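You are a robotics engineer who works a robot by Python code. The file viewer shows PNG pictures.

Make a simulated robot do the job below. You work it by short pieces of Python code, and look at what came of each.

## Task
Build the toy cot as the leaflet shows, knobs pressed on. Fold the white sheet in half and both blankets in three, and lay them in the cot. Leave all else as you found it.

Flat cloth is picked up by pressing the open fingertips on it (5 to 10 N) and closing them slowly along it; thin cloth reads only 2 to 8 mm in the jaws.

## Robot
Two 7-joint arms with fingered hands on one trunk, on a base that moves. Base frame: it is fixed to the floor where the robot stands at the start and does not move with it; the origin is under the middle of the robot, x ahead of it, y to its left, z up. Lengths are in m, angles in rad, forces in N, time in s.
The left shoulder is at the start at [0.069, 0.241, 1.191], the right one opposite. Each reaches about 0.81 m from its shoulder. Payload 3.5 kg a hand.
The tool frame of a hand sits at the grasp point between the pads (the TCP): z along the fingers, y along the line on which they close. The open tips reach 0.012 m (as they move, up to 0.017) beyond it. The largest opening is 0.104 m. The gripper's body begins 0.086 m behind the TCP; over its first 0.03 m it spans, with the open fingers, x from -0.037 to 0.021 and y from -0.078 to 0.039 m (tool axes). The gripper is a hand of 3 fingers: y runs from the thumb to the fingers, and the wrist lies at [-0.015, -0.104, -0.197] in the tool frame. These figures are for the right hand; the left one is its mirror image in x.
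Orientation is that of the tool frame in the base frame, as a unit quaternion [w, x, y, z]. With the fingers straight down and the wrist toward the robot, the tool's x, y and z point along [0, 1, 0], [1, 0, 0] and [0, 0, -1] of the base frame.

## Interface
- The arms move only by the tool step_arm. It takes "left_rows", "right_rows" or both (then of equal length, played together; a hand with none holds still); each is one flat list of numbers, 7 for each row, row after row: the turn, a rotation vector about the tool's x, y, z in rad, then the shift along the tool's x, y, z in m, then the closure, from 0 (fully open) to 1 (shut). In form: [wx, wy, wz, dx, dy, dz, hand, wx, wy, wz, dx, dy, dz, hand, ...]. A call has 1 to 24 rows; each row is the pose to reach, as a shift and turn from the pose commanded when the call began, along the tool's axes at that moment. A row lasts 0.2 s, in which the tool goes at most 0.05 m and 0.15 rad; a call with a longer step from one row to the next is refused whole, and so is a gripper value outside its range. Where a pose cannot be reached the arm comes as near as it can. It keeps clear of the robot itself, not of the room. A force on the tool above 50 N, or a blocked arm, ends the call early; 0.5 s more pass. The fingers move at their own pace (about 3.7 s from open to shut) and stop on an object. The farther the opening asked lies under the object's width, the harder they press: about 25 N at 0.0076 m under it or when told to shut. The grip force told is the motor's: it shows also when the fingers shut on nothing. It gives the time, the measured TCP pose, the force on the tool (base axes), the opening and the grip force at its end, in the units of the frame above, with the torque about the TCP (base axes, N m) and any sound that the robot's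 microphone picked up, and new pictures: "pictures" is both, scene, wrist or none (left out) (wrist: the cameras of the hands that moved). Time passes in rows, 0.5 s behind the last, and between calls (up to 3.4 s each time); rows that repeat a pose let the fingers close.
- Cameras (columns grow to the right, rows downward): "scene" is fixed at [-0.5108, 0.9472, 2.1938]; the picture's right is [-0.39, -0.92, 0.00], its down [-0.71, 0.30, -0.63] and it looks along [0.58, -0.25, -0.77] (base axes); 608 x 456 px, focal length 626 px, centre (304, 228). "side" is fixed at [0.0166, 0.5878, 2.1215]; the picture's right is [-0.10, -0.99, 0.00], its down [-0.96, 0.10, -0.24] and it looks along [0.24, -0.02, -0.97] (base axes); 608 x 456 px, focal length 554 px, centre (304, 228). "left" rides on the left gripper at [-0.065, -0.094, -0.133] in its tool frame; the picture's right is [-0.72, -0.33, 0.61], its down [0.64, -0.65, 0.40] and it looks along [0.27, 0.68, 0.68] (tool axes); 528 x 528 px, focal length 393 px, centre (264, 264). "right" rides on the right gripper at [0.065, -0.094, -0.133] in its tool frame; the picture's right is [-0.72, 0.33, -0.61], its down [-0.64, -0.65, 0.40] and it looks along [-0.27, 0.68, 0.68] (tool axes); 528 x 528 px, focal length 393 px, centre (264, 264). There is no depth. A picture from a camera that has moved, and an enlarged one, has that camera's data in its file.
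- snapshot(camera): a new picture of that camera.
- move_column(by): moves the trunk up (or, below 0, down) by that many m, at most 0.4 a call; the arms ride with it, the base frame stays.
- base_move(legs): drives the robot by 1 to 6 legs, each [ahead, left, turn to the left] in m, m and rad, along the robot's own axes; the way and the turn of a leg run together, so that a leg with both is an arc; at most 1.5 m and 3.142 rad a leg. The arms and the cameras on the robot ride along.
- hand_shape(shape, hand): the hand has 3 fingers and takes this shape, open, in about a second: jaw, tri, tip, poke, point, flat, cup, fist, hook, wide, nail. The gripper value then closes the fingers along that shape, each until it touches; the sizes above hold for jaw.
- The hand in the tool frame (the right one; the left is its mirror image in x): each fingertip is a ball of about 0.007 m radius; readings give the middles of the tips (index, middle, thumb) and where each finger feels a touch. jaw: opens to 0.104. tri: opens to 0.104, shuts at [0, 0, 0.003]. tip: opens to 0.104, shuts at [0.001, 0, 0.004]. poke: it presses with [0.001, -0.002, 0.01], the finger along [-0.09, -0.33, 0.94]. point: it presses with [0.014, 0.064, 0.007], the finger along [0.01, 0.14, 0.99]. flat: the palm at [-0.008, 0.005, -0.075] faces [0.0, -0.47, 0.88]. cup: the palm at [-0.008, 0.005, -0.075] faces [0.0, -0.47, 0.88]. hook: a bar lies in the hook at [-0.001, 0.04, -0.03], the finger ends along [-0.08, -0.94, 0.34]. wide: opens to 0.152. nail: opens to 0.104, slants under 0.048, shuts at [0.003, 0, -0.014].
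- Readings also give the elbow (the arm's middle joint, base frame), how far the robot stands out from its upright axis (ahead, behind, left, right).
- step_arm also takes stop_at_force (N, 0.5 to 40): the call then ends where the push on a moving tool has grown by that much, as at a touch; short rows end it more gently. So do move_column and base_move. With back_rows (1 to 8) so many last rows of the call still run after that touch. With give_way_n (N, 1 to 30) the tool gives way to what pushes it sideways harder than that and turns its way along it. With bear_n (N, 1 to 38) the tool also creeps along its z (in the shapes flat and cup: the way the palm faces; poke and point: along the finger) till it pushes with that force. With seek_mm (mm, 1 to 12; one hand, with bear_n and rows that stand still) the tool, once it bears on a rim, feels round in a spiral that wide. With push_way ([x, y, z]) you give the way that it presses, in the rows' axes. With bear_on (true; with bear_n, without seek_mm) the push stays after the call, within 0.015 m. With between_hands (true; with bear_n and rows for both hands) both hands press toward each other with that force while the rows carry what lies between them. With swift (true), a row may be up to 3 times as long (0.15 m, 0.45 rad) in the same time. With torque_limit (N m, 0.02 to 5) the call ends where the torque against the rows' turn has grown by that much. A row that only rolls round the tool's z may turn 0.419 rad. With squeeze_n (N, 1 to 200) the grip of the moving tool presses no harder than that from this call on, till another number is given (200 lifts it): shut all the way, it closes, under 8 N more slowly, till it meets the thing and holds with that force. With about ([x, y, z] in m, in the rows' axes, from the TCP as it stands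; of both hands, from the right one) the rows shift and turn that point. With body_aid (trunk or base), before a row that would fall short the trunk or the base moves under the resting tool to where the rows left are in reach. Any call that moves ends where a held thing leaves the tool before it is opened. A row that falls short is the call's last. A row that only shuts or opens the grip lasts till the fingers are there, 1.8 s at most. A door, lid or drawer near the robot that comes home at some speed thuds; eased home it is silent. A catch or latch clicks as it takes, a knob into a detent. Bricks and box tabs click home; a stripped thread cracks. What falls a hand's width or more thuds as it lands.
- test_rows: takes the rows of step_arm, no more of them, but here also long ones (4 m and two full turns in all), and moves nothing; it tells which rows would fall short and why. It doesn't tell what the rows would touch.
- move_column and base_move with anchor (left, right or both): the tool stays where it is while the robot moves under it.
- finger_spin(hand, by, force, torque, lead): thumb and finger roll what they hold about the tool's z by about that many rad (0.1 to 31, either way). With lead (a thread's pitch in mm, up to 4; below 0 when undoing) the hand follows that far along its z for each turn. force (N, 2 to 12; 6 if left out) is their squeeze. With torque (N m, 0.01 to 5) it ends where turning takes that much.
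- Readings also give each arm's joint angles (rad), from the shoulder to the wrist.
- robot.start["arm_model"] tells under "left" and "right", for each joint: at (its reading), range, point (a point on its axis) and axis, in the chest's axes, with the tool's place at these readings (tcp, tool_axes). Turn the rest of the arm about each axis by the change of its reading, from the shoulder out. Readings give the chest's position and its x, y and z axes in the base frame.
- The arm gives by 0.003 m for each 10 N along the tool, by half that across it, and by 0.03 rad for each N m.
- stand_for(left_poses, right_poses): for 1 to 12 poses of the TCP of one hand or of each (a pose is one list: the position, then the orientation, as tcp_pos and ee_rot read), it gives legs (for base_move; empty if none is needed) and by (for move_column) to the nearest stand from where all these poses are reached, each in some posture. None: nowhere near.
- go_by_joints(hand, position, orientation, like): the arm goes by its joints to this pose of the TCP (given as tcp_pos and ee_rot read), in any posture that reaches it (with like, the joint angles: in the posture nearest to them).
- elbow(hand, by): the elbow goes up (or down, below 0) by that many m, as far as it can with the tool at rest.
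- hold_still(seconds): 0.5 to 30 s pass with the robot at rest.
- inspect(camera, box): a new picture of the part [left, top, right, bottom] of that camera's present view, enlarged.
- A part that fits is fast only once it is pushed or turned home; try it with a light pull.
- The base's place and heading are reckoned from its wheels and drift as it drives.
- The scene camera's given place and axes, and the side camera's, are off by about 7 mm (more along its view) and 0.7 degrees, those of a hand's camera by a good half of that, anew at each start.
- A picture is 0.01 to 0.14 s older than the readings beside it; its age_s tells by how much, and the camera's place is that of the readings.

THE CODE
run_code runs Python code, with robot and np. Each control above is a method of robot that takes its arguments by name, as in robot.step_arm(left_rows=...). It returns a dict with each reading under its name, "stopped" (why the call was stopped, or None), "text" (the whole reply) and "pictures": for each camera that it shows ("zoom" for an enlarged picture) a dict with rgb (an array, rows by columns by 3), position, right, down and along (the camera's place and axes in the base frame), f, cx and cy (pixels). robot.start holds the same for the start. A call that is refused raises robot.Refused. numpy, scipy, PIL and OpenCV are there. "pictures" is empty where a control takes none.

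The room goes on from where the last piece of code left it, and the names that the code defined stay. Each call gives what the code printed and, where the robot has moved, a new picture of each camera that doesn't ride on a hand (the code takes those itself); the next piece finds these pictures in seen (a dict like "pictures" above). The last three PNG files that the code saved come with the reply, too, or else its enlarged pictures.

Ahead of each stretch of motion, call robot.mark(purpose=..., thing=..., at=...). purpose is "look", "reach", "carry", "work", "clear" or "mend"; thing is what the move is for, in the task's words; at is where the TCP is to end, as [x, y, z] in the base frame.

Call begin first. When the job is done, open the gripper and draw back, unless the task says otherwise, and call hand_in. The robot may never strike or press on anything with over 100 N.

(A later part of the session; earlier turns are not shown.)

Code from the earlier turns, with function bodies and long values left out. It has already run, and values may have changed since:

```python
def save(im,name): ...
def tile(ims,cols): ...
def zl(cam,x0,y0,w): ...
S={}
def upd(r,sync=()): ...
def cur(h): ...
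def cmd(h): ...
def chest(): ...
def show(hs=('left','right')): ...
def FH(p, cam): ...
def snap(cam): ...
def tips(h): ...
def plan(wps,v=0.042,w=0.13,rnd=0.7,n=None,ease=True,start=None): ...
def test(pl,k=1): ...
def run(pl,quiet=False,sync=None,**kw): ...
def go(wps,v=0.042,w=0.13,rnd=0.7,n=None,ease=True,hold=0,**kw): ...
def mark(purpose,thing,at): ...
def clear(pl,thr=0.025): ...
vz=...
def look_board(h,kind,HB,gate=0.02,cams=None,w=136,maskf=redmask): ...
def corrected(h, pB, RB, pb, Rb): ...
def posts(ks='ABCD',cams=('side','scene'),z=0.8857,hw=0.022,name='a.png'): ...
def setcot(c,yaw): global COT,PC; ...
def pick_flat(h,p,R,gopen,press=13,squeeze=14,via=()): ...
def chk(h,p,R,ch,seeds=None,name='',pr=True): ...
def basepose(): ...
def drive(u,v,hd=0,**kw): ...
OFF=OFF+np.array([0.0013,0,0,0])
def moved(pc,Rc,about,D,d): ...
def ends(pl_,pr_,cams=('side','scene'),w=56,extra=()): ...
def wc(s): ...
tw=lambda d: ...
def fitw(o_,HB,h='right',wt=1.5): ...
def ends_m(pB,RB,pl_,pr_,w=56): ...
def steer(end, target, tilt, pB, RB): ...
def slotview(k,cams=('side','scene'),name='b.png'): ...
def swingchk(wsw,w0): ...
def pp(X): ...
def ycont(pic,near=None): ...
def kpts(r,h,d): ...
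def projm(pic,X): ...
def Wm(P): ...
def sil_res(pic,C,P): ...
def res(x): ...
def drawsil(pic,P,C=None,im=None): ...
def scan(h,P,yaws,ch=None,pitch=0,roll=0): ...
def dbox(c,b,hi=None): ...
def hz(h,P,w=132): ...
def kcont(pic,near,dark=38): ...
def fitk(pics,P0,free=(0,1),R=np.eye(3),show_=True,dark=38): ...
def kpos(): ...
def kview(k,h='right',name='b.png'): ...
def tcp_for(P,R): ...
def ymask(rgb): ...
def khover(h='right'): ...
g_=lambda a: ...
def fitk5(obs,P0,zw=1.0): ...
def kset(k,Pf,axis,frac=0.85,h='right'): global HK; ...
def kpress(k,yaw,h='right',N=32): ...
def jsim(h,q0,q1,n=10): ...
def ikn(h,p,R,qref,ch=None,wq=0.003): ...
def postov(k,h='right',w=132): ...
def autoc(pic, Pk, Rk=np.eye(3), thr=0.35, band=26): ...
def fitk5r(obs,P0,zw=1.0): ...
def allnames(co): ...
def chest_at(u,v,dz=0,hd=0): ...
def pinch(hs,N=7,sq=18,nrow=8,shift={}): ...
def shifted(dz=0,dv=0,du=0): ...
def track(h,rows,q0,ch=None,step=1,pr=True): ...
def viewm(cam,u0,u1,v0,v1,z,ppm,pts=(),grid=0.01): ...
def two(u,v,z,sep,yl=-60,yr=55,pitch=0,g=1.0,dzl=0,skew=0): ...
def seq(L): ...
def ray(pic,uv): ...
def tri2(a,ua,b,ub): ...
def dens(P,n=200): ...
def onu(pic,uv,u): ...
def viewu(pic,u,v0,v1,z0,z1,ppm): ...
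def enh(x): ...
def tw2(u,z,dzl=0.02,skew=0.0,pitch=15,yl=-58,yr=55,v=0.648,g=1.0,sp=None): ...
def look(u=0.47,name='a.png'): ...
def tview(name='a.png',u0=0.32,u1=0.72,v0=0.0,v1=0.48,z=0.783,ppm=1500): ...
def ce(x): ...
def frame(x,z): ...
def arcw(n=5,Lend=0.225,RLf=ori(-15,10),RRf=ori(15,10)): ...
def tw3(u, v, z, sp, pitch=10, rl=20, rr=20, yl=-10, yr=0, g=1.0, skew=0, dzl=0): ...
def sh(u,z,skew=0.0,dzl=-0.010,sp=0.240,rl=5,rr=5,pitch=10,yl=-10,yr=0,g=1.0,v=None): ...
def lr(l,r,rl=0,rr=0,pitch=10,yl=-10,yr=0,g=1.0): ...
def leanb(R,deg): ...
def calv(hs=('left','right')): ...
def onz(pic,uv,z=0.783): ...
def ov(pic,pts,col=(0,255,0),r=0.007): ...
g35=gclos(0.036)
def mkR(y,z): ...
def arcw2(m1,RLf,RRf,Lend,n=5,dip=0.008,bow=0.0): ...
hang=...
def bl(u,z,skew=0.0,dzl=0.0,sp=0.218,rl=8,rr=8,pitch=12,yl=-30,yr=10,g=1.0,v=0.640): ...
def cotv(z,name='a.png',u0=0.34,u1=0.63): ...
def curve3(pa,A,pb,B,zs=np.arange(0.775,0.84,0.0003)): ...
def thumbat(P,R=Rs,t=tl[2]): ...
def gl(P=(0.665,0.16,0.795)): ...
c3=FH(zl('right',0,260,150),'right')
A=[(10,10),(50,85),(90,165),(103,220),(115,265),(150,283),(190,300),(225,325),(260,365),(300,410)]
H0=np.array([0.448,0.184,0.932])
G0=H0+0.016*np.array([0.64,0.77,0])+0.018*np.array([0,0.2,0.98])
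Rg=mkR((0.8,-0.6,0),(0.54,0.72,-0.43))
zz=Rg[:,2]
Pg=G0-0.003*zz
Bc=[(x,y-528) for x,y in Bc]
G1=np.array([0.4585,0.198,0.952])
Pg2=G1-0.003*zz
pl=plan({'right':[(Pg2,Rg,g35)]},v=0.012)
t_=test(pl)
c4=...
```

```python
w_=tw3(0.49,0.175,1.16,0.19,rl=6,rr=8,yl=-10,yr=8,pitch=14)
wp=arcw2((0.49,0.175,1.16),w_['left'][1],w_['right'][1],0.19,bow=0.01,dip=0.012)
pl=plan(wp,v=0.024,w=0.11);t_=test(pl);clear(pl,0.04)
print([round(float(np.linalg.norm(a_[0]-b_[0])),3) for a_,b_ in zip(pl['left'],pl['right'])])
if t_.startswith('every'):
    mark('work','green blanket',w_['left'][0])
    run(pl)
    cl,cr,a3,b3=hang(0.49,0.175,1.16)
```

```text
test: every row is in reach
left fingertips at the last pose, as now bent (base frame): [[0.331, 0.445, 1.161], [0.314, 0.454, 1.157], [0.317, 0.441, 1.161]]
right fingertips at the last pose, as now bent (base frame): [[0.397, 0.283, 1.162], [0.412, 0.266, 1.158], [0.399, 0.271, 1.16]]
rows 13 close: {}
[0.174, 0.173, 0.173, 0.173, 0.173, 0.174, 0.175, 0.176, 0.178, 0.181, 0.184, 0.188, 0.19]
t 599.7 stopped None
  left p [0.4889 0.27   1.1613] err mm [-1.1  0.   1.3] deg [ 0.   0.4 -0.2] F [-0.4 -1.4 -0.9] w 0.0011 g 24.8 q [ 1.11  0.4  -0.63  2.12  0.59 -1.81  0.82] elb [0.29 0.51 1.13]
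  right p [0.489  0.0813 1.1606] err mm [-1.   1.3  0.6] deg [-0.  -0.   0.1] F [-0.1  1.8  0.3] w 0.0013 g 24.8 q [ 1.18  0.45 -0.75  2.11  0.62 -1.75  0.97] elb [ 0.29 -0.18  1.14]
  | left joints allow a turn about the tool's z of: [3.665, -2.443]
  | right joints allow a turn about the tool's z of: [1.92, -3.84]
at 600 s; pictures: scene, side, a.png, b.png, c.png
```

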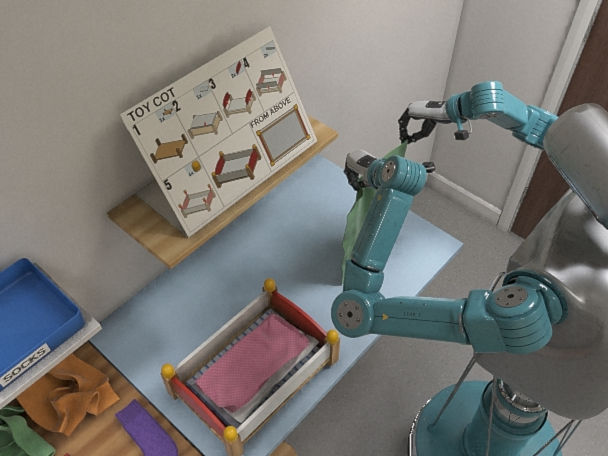

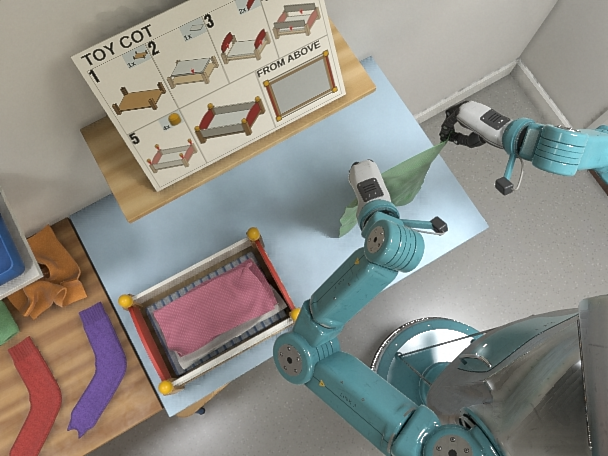

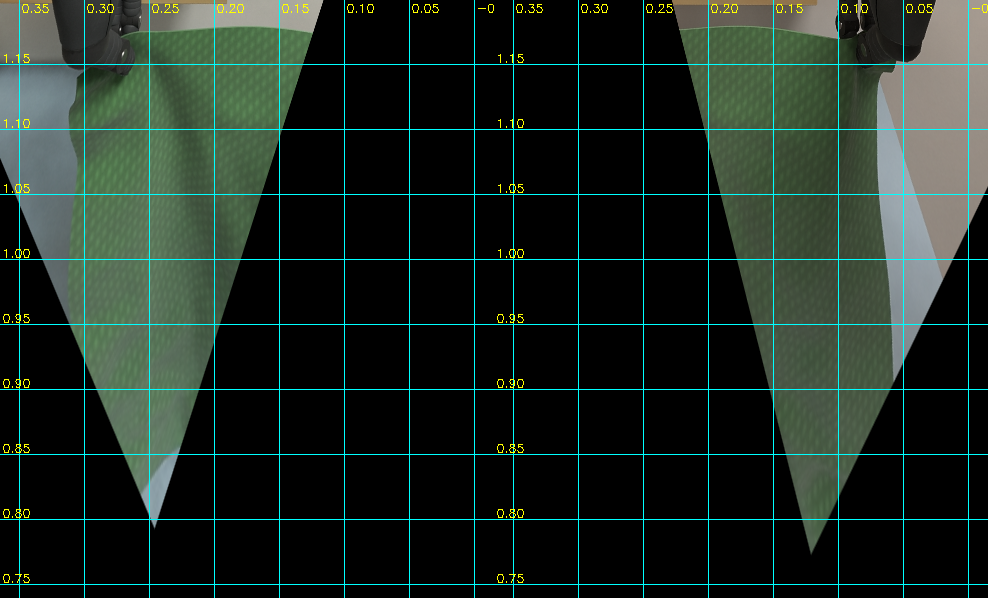

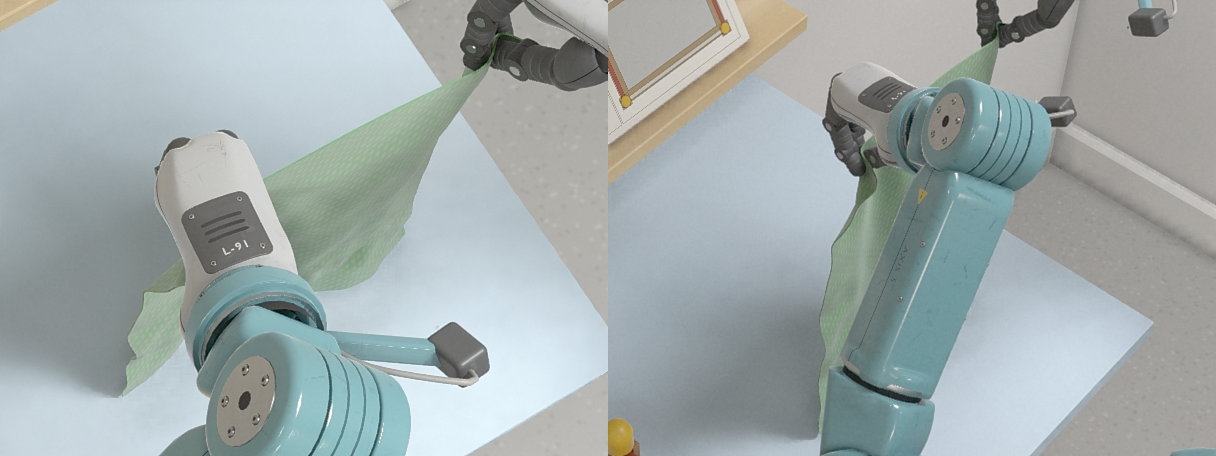

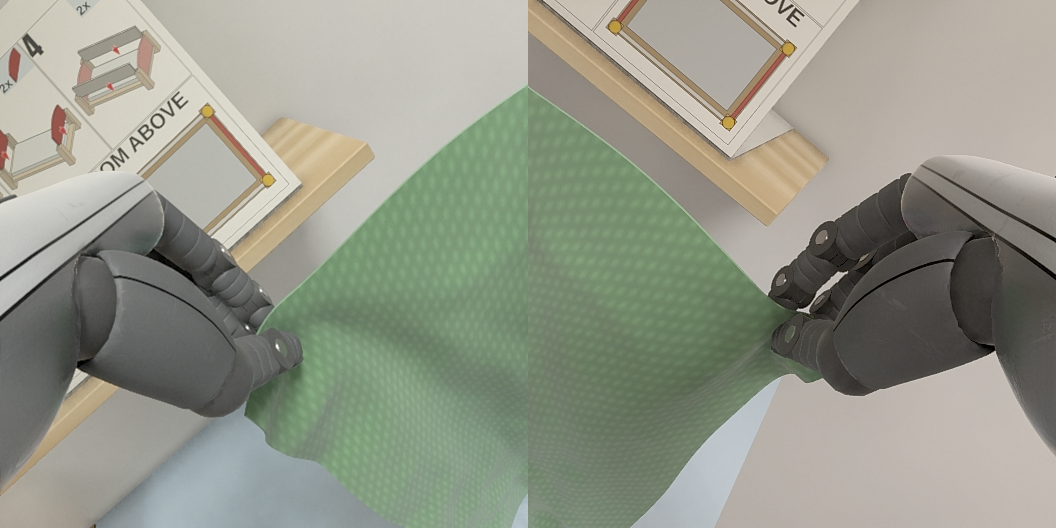

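```python
w_=tw3(0.485,0.175,1.168,0.186,rl=5,rr=7,yl=-10,yr=8,pitch=14)
mark('carry','green blanket',w_['left'][0]+[0,0,0.15])
go(seq([w_]),n=3)
r=robot.move_column(by=0.15);upd(r,('left','right'));show()
cl,cr,a3,b3=hang(0.485,0.175,1.318)
```

```text
t 600.9 stopped None
  left p [0.4846 0.268  1.1688] err mm [-0.4  0.   0.8] deg [-0.2  0.6 -0.3] F [-0.5 -0.1 -1.1] w 0.0011 g 24.8 q [ 1.13  0.39 -0.64  2.12  0.59 -1.85  0.83] elb [0.29 0.51 1.13]
  right p [0.4839 0.0826 1.1693] err mm [-1.1  0.6  1.3] deg [ 0.1 -0.2 -0.2] F [-0.2  0.7  0.5] w 0.0013 g 25.4 q [ 1.21  0.44 -0.76  2.12  0.63 -1.79  0.98] elb [ 0.29 -0.18  1.15]
  | left joints allow a turn about the tool's z of: [3.84, -2.443]
  | right joints allow a turn about the tool's z of: [1.92, -3.84]
t 603.3 stopped None
  left p [0.4849 0.2683 1.3177] err mm [0. 0. 0.] deg [0. 0. 0.] F [-0.7  0.1 -0.8] w 0.0011 g 24.4 q [ 1.02  0.3  -0.56  2.03  0.5  -1.83  0.69] elb [0.27 0.49 1.27]
  right p [0.485  0.0831 1.3184] err mm [0. 0. 0.] deg [0. 0. 0.] F [-0.3  0.6  0.6] w 0.0013 g 24.7 q [ 1.05  0.31 -0.62  2.03  0.5  -1.81  0.79] elb [ 0.27 -0.15  1.27]
at 603 s; pictures: scene, side, a.png, b.png, c.png
```

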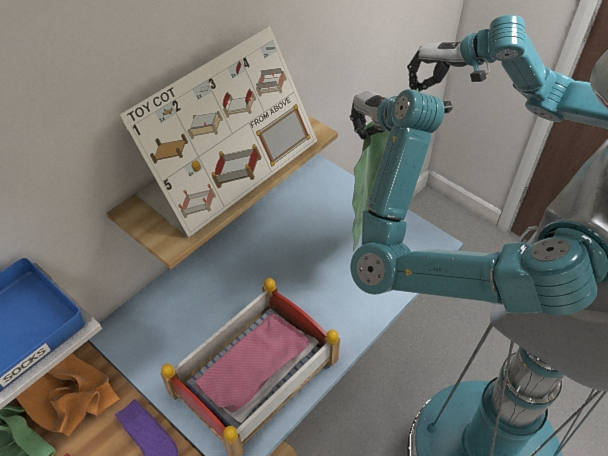

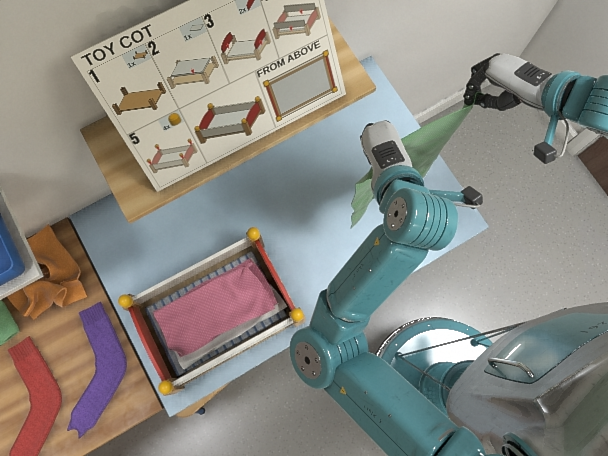

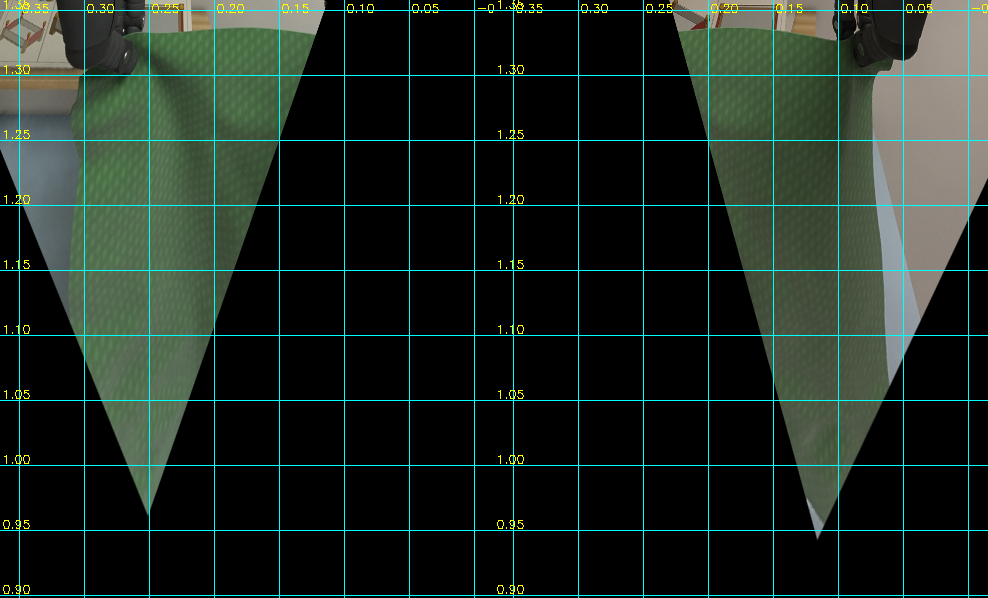

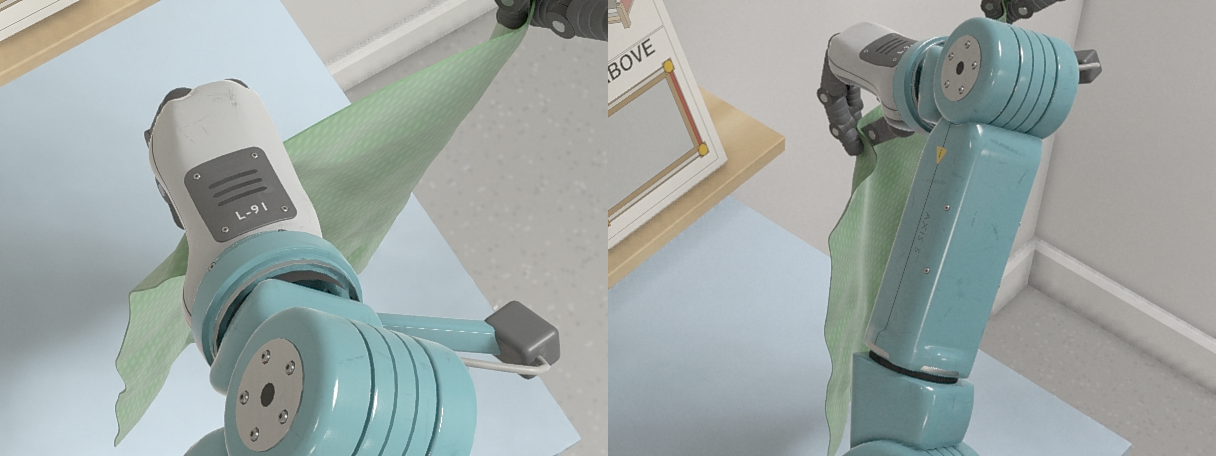

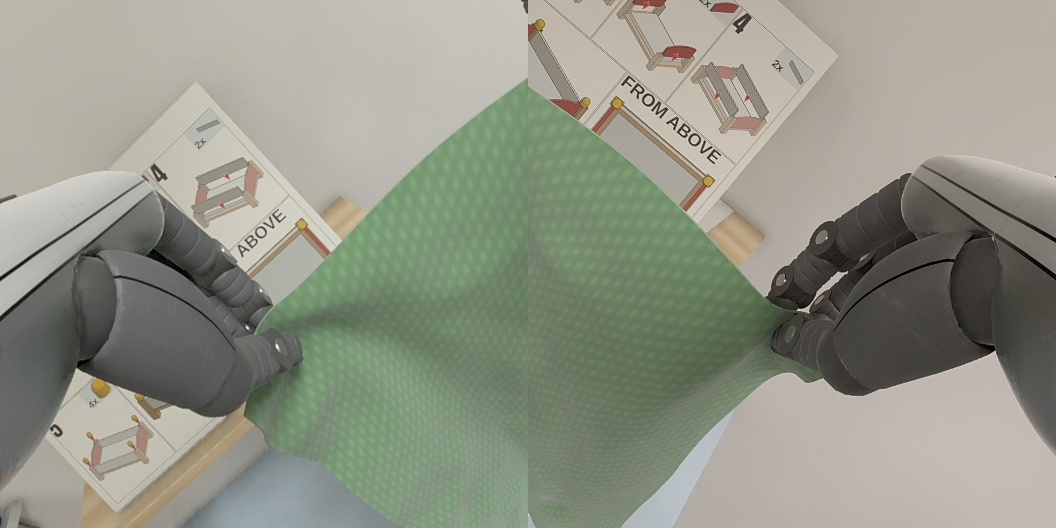

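```python
aE=vz('side',(0.44,0.3,0.95),80);bE=vz('scene',(0.44,0.3,0.95),80)
save(tile([g_(aE['rgb']),g_(bE['rgb'])],2),'a.png')
```

```text
at 604 s; pictures: a.png
```

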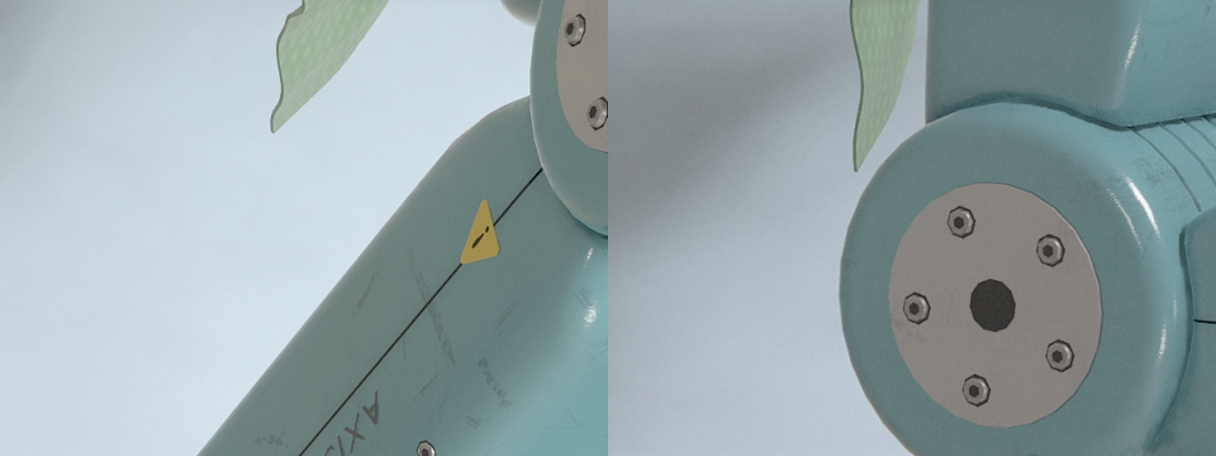

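```python
PE,e_=tri2(aE,(273,132),bE,(856-608,171));print(PE,e_,basepose())
if PE[2]>0.928:
    mark('carry','green blanket',(0.47,0.735,1.318))
    drive(-0.04,0.635)
    calv()
    cotv(0.95,'b.png',u0=0.36,u1=0.62)
```

```text
[0.4699 0.2925 0.9469] 5.224396514253522e-05 (array([-0.0214,  0.1702]), np.float64(-0.3503469429040826))
t 607.6 stopped None
  left p [0.4631 0.7521 1.3187] err mm [0. 0. 0.] deg [0. 0. 0.] F [-0.1 -0.5 -0.5] w 0.0011 g 25.3 q [ 1.02  0.3  -0.56  2.03  0.5  -1.83  0.69] elb [0.24 0.97 1.27]
  right p [0.4655 0.5668 1.3189] err mm [0. 0. 0.] deg [0. 0. 0.] F [-0.6  0.6  0.7] w 0.0013 g 24.4 q [ 1.05  0.31 -0.62  2.03  0.5  -1.81  0.79] elb [0.25 0.33 1.27]
(array([-0.0384,  0.6491]), np.float64(0.4517939702790713))
at 609 s; pictures: scene, side, a.png, b.png
```

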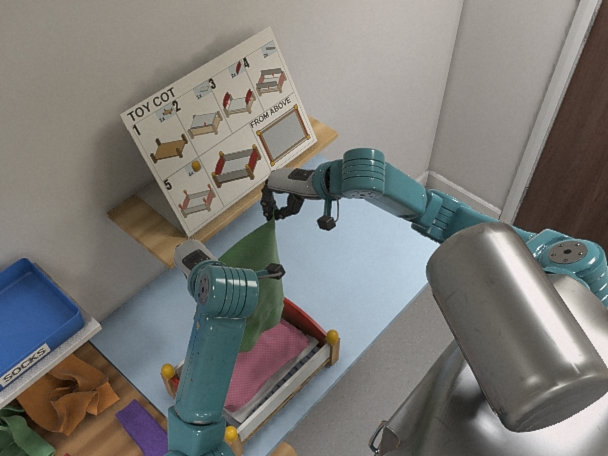

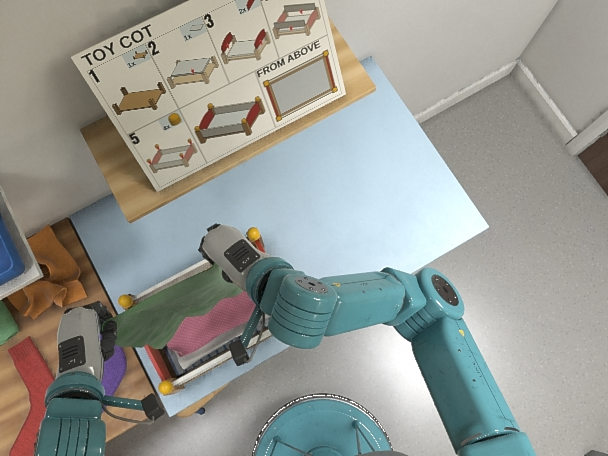

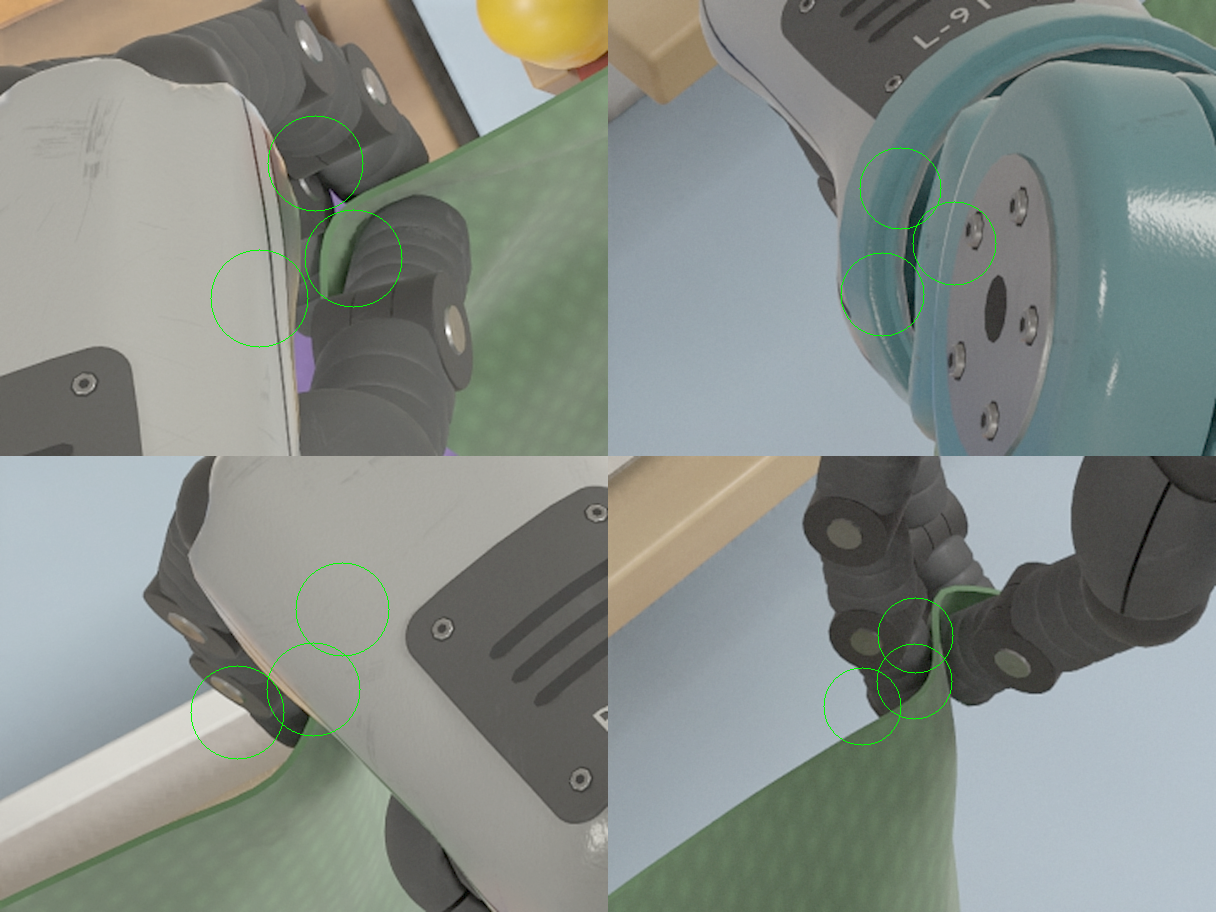

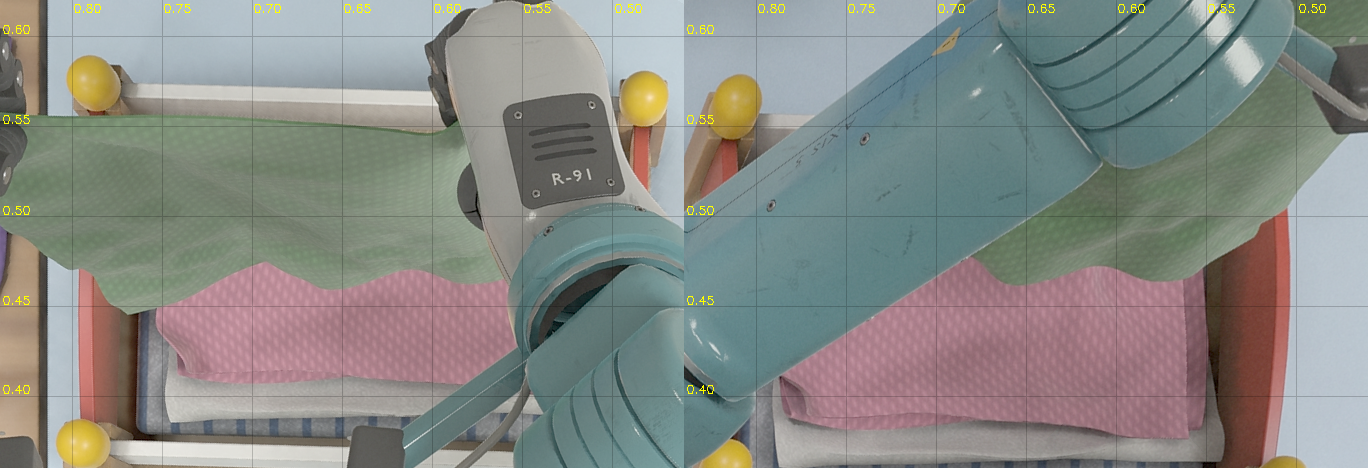

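```python
OFF[:2]+=np.array([0.0025,0.0094]);upd(S,('left','right'));print(cur('left')[0],cur('right')[0])
def gr(u,z,skew=0.0,dzl=0.003,sp=0.186,rl=5,rr=6,pitch=12,yl=-10,yr=8,g=1.0,v=0.637):
    return tw3(u,v,z,sp,pitch=pitch,rl=rl,rr=rr,yl=yl,yr=yr,g=g,skew=skew-0.0026,dzl=dzl)
W0=gr(0.50,1.30,skew=-0.004,v=0.642,pitch=14);W1=gr(0.531,1.255,skew=-0.007,pitch=13)
pl=plan(seq([W0,W1]),v=0.011,w=0.08);print(len(pl['left']));t_=test(pl);clear(pl,0.03)
if t_.startswith('every'):
    mark('carry','green blanket',W1['left'][0])
    run(pl)
    cotv(0.885)
```

```text
[0.4607 0.7427 1.3187] [0.463  0.5574 1.3189]
12
test: every row is in reach
left fingertips at the last pose, as now bent (base frame): [[0.186, 0.894, 1.258], [0.169, 0.903, 1.256], [0.172, 0.89, 1.258]]
right fingertips at the last pose, as now bent (base frame): [[0.234, 0.727, 1.255], [0.248, 0.711, 1.253], [0.236, 0.716, 1.255]]
rows 12 close: {}
t 612.2 stopped None
  left p [0.5408 0.7302 1.2585] err mm [0.2 0.2 0.5] deg [-0.1 -0.   0.2] F [-0.5 -1.2 -0.5] w 0.001 g 25.1 q [ 1.    0.25 -0.62  1.68  0.43 -1.51  0.58] elb [0.24 0.94 1.26]
  right p [0.5213 0.5443 1.255 ] err mm [-0.1  0.3  0. ] deg [-0.1 -0.2 -0. ] F [-0.3  1.3  0.9] w 0.0013 g 24.8 q [ 0.97  0.33 -0.65  1.81  0.44 -1.55  0.69] elb [0.24 0.32 1.25]
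  | left joints allow a turn about the tool's z of: [1.745, -1.047]
  | right joints allow a turn about the tool's z of: [0.873, -2.269]
at 613 s; pictures: scene, side, a.png
```

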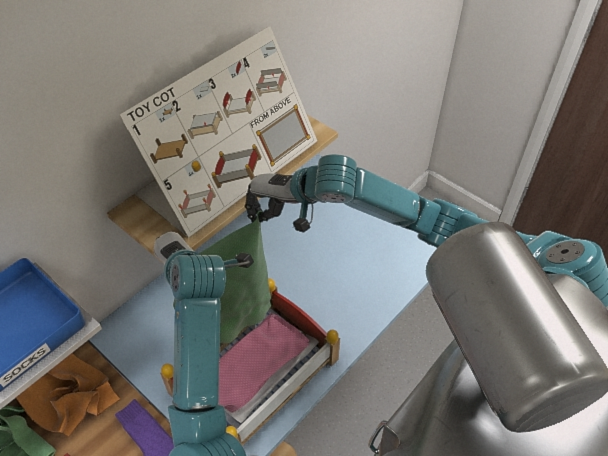

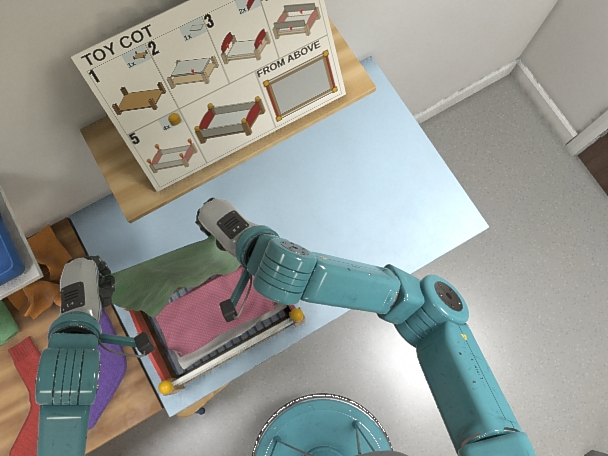

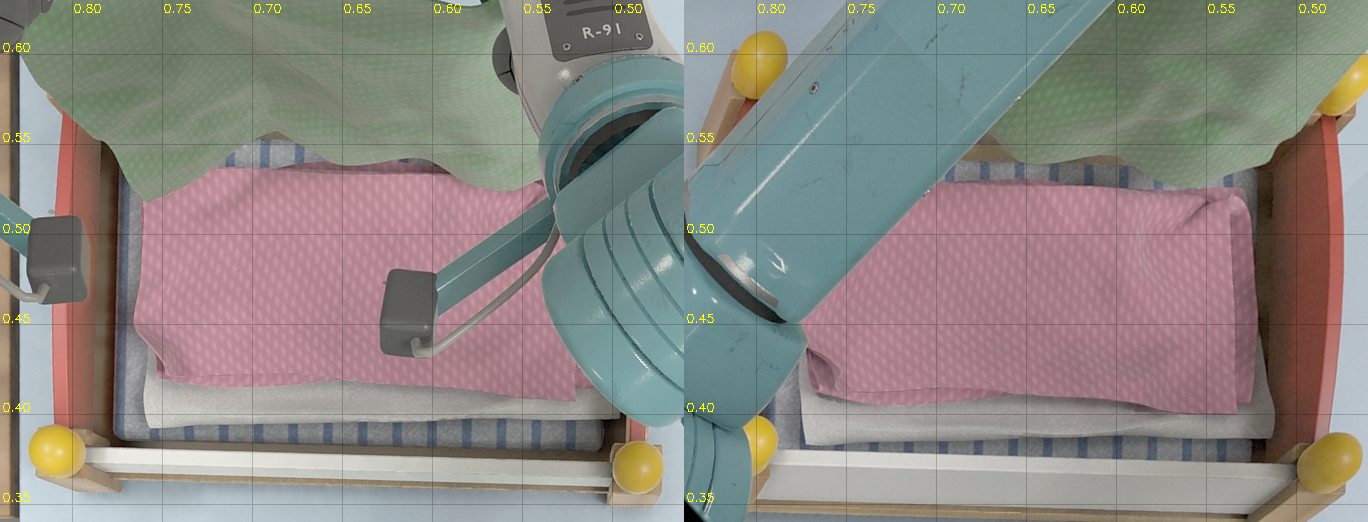

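```python
k=dict(v=0.639)
L1=[gr(0.541,1.238,skew=-0.007,**k),gr(0.538,1.224,skew=-0.007,**k),gr(0.495,1.214,skew=-0.004,**k),
    gr(0.46,1.189,skew=-0.002,**k),gr(0.428,1.154,**k),gr(0.405,1.116,**k)]
pl=plan(seq(L1),v=0.014,w=0.08);print(len(pl['left']));t_=test(pl);clear(pl,0.03)
if t_.startswith('every'):
    mark('work','green blanket',L1[-1]['left'][0])
    run(pl)
    cotv(0.857)
    pL_=FH(snap('left'),'left');pR_=FH(snap('right'),'right')
    save(np.hstack([g_(pL_['rgb']),g_(pR_['rgb'])]),'b.png')
```

```text
18
test: every row is in reach
left fingertips at the last pose, as now bent (base frame): [[0.064, 0.841, 1.119], [0.046, 0.85, 1.116], [0.051, 0.837, 1.119]]
right fingertips at the last pose, as now bent (base frame): [[0.125, 0.68, 1.116], [0.139, 0.663, 1.113], [0.127, 0.668, 1.116]]
rows 18 close: {}
t 617.4 stopped None
  left p [0.4072 0.7319 1.1192] err mm [-0.4 -0.1  0.2] deg [0.3 0.  0.2] F [-0.3 -0.9 -0.6] w 0.001 g 24.8 q [ 0.49  0.44 -0.75  2.16  0.17 -1.45  0.78] elb [0.13 0.99 1.16]
  right p [0.4027 0.5454 1.1164] err mm [ 0.3 -0.6  0.4] deg [-0.2  0.1 -0.1] F [-0.4  0.6  0.6] w 0.0013 g 24.8 q [ 0.5   0.49 -0.79  2.19  0.16 -1.46  0.88] elb [0.13 0.27 1.17]
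  | left joints allow a turn about the tool's z of: [4.014, -1.047]
  | right joints allow a turn about the tool's z of: [0.873, -4.189]
at 618 s; pictures: scene, side, a.png, b.png
```

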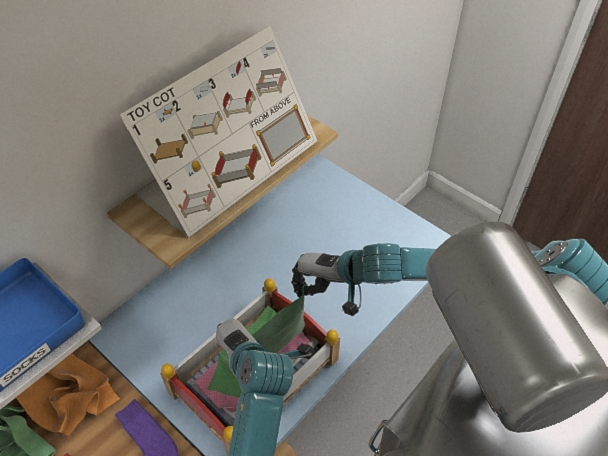

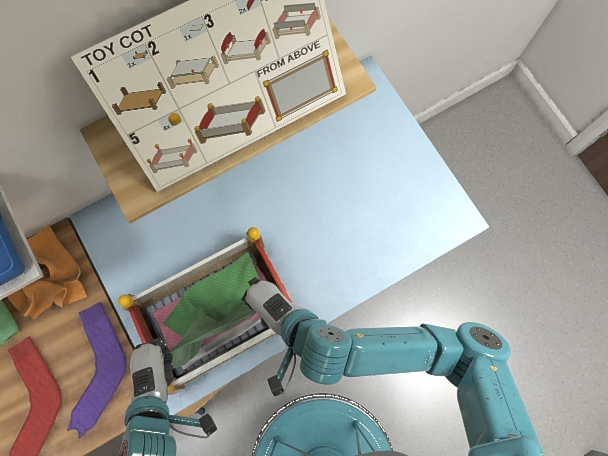

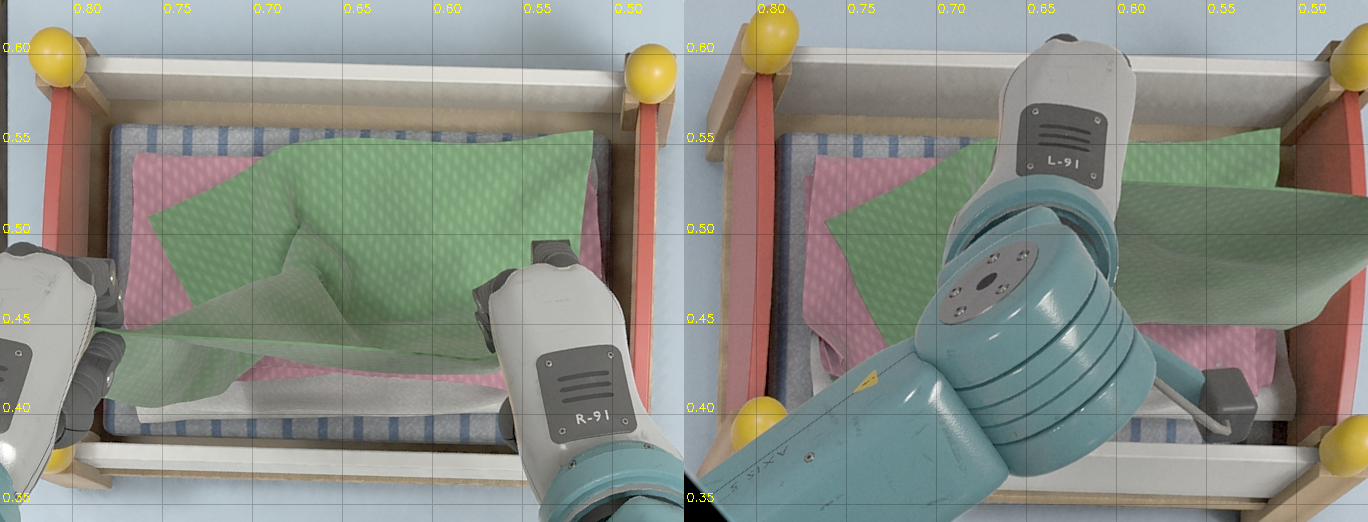

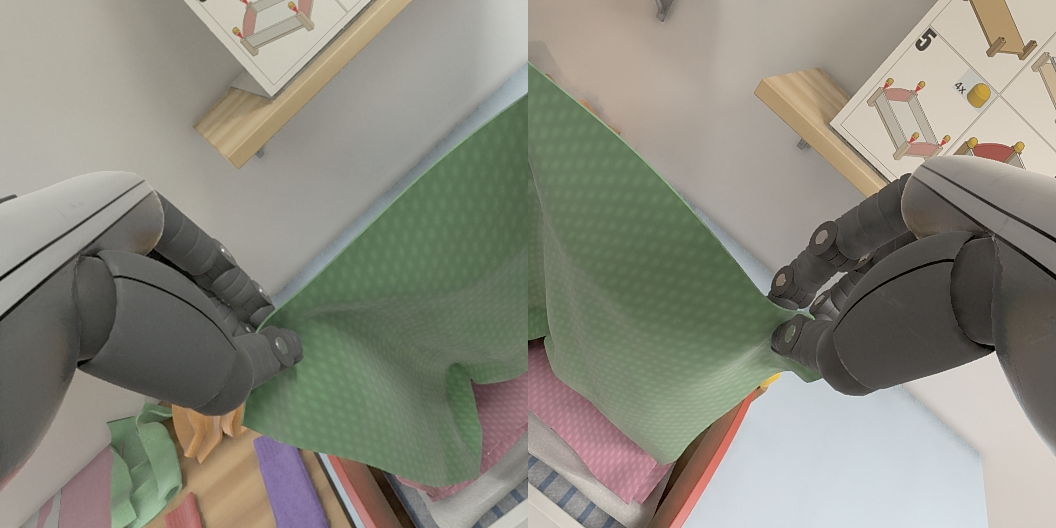

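```python
k=dict(v=0.639,sp=0.185)
Lb=[gr(0.432,1.162,yl=-16,**k),gr(0.475,1.212,yl=-25,**k),gr(0.52,1.258,yl=-35,yr=4,pitch=13,**k)]
pl=plan(seq(Lb),v=0.018,w=0.08);print(len(pl['left']));t_=test(pl);clear(pl,0.03)
if t_.startswith('every'):
    mark('mend','green blanket',Lb[-1]['left'][0])
    run(pl)
    robot.hold_still(seconds=2)
    cotv(0.89)
    pL_=FH(snap('left'),'left');pR_=FH(snap('right'),'right')
    save(np.hstack([g_(pL_['rgb']),g_(pR_['rgb'])]),'b.png')
```

```text
12
test: every row is in reach
left fingertips at the last pose, as now bent (base frame): [[0.168, 0.884, 1.261], [0.154, 0.899, 1.258], [0.155, 0.885, 1.261]]
right fingertips at the last pose, as now bent (base frame): [[0.23, 0.728, 1.258], [0.243, 0.71, 1.256], [0.232, 0.716, 1.258]]
rows 12 close: {}
t 622.4 stopped None
  left p [0.5225 0.7316 1.2616] err mm [-0.1  0.1  0.6] deg [-0.2  0.  -0.1] F [-0.7 -0.4 -1.2] w 0.0008 g 25.4 q [ 1.01  0.37 -0.58  1.63  0.88 -1.36  0.16] elb [0.24 0.98 1.27]
  right p [0.5177 0.5456 1.2588] err mm [ 0.3 -0.9  0.8] deg [ 0.2 -0.   0. ] F [-0.3  0.5 -0.3] w 0.0013 g 25.1 q [ 0.97  0.31 -0.66  1.83  0.38 -1.61  0.76] elb [0.24 0.33 1.25]
  | left joints allow a turn about the tool's z of: [1.396, -2.443]
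  | right joints allow a turn about the tool's z of: [0.698, -2.269]
at 625 s; pictures: scene, side, a.png, b.png
```

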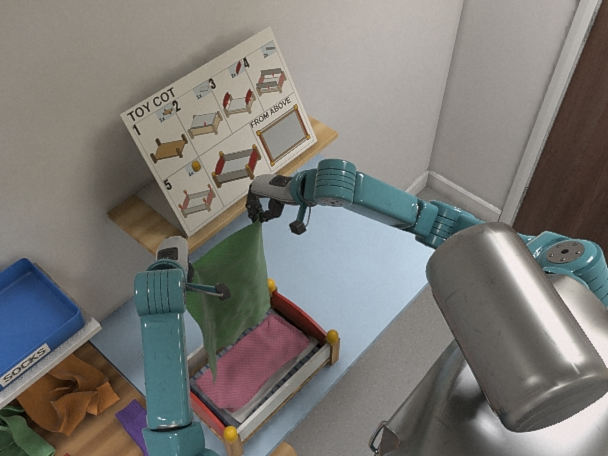

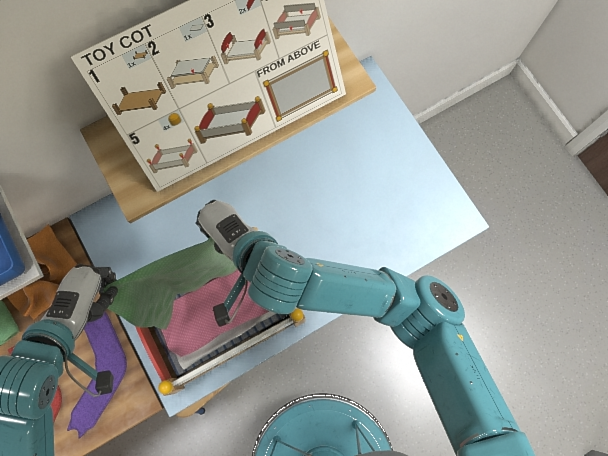

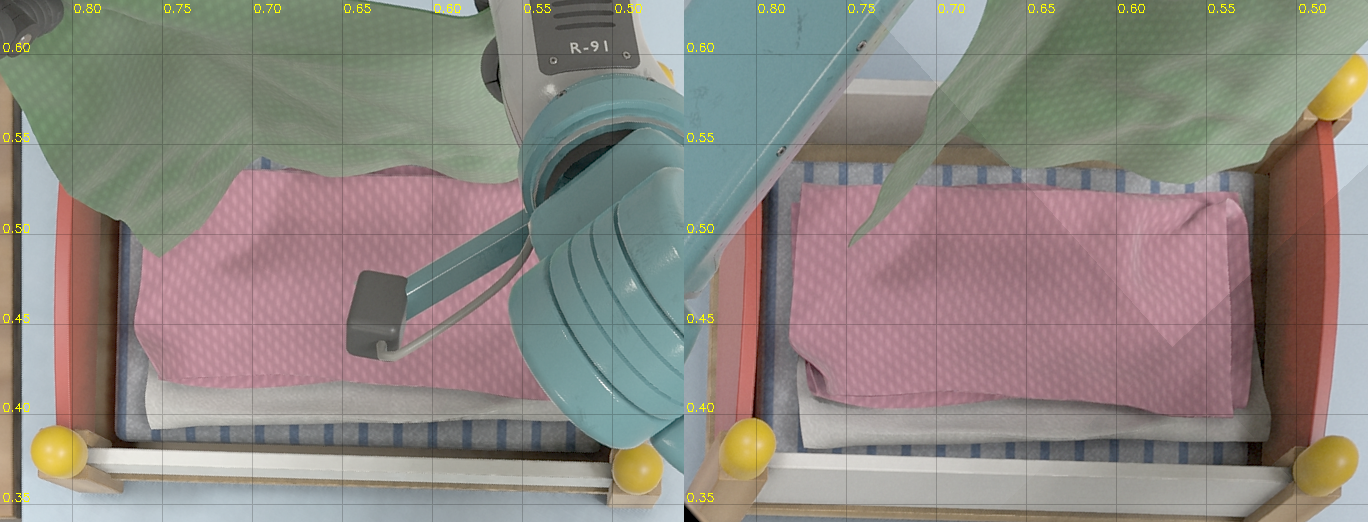

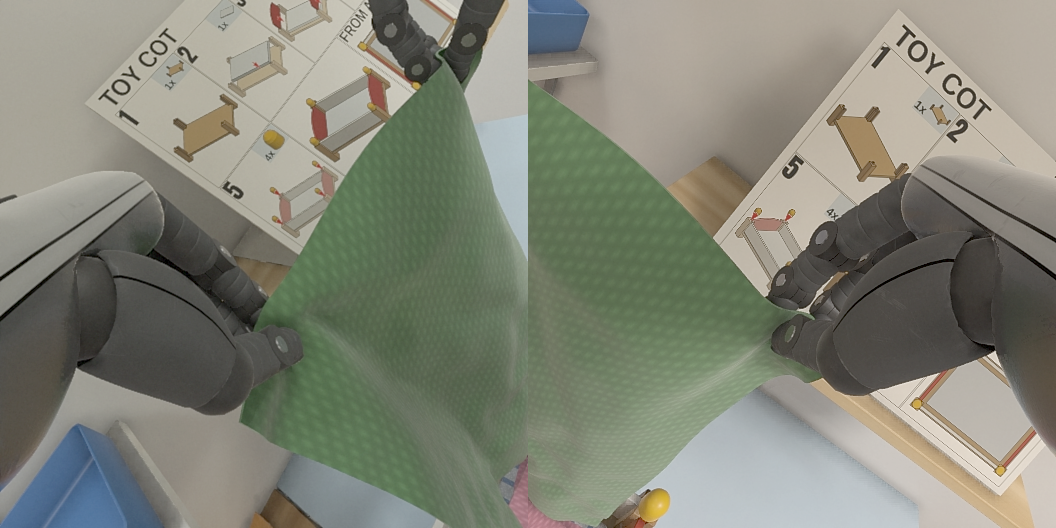

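```python
k=dict(v=0.639,sp=0.185,yl=-25,yr=5)
Lw=[gr(0.43,1.25,pitch=10,**k),gr(0.405,1.224,pitch=10,**k),gr(0.536,1.116,pitch=8,**k),gr(0.405,0.998,pitch=8,**k),gr(0.52,0.895,pitch=4,**k)]
for h in ('left','right'):
    print(h);track(h,[w_[h] for w_ in Lw],S[h+'_joint angles'],chest())
print(chest(),basepose())
```

```text
left
0 [0.433 0.732 1.253] e 0.0001 [ 0.88  0.43 -0.59  2.08  0.71 -1.63  0.54] elb [0.21 0.99 1.24] m 0.38 6
1 [0.408 0.732 1.227] e 0.0 [ 0.78  0.46 -0.61  2.18  0.66 -1.61  0.58] elb [0.19 1.   1.22] m 0.33 4
2 [0.539 0.732 1.119] e 0.0001 [ 0.83  0.32 -0.69  1.48  0.64 -1.15  0.25] elb [0.21 0.96 1.22] m 0.73 2
3 [0.408 0.732 1.001] e 0.0001 [ 0.35  0.46 -0.72  1.85  0.36 -1.01  0.41] elb [0.09 1.   1.15] m 0.67 4
4 [0.523 0.732 0.898] e 0.0005 [ 0.68  0.15 -0.76  0.84  0.66 -0.6  -0.04] elb [0.18 0.91 1.18] m 0.55 2
right
0 [0.427 0.546 1.25 ] e 0.0 [ 0.87  0.36 -0.66  2.16  0.41 -1.85  0.86] elb [0.22 0.31 1.23] m 0.16 6
1 [0.402 0.546 1.224] e 0.0 [ 0.78  0.39 -0.7   2.26  0.36 -1.84  0.9 ] elb [0.2  0.3  1.21] m 0.16 6
2 [0.533 0.546 1.116] e 0.0001 [ 0.79  0.32 -0.75  1.6   0.32 -1.29  0.73] elb [0.21 0.32 1.21] m 0.72 6
3 [0.402 0.546 0.998] e 0.0001 [ 0.35  0.45 -0.85  1.91  0.01 -1.18  0.94] elb [0.1  0.29 1.15] m 0.6 4
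4 [0.517 0.546 0.895] e 0.0002 [ 0.63  0.18 -0.87  1.    0.18 -0.7   0.76] elb [0.17 0.37 1.17] m 0.59 2
(array([-0.0346,  0.6396,  1.4059]), array([[ 0.9997, -0.0083,  0.0227],
       [ 0.0083,  1.    ,  0.0001],
       [-0.0227,  0.    ,  0.9997]])) (array([-0.0408,  0.6398]), np.float64(0.4517939702790713))
at 625 s; pictures: none, as the robot has not moved
```

```python
k=dict(v=0.639,sp=0.185,yl=-25,yr=5)
Lw=[gr(0.445,1.256,pitch=11,skew=-0.003,**k),gr(0.42,1.24,pitch=10,skew=-0.004,**k),gr(0.41,1.233,pitch=10,skew=-0.004,**k)]
pl=plan(seq(Lw),v=0.010,w=0.08);print(len(pl['left']));t_=test(pl);clear(pl,0.03)
if t_.startswith('every'):
    mark('mend','green blanket',Lw[-1]['left'][0])
    run(pl)
    cotv(0.868)
```

```text
14
test: every row is in reach
left fingertips at the last pose, as now bent (base frame): [[0.072, 0.842, 1.235], [0.056, 0.854, 1.235], [0.059, 0.84, 1.236]]
right fingertips at the last pose, as now bent (base frame): [[0.126, 0.681, 1.233], [0.14, 0.663, 1.23], [0.128, 0.669, 1.233]]
rows 14 close: {}
t 628.6 stopped None
  left p [0.4164 0.7312 1.2365] err mm [-0.2 -0.3  0.5] deg [0.  0.1 0.1] F [-0.4  0.3 -0.3] w 0.0008 g 25.2 q [ 0.83  0.46 -0.62  2.15  0.68 -1.61  0.58] elb [0.2  1.   1.23]
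  right p [0.4035 0.5457 1.2335] err mm [ 0.1 -0.8  0.5] deg [0.1 0.  0.1] F [0.3 0.4 0.6] w 0.0013 g 24.9 q [ 0.79  0.38 -0.68  2.26  0.38 -1.87  0.89] elb [0.2  0.31 1.22]
  | left joints allow a turn about the tool's z of: [3.665, -0.698]
  | right joints allow a turn about the tool's z of: [0.175, -4.189]
at 629 s; pictures: scene, side, a.png
```

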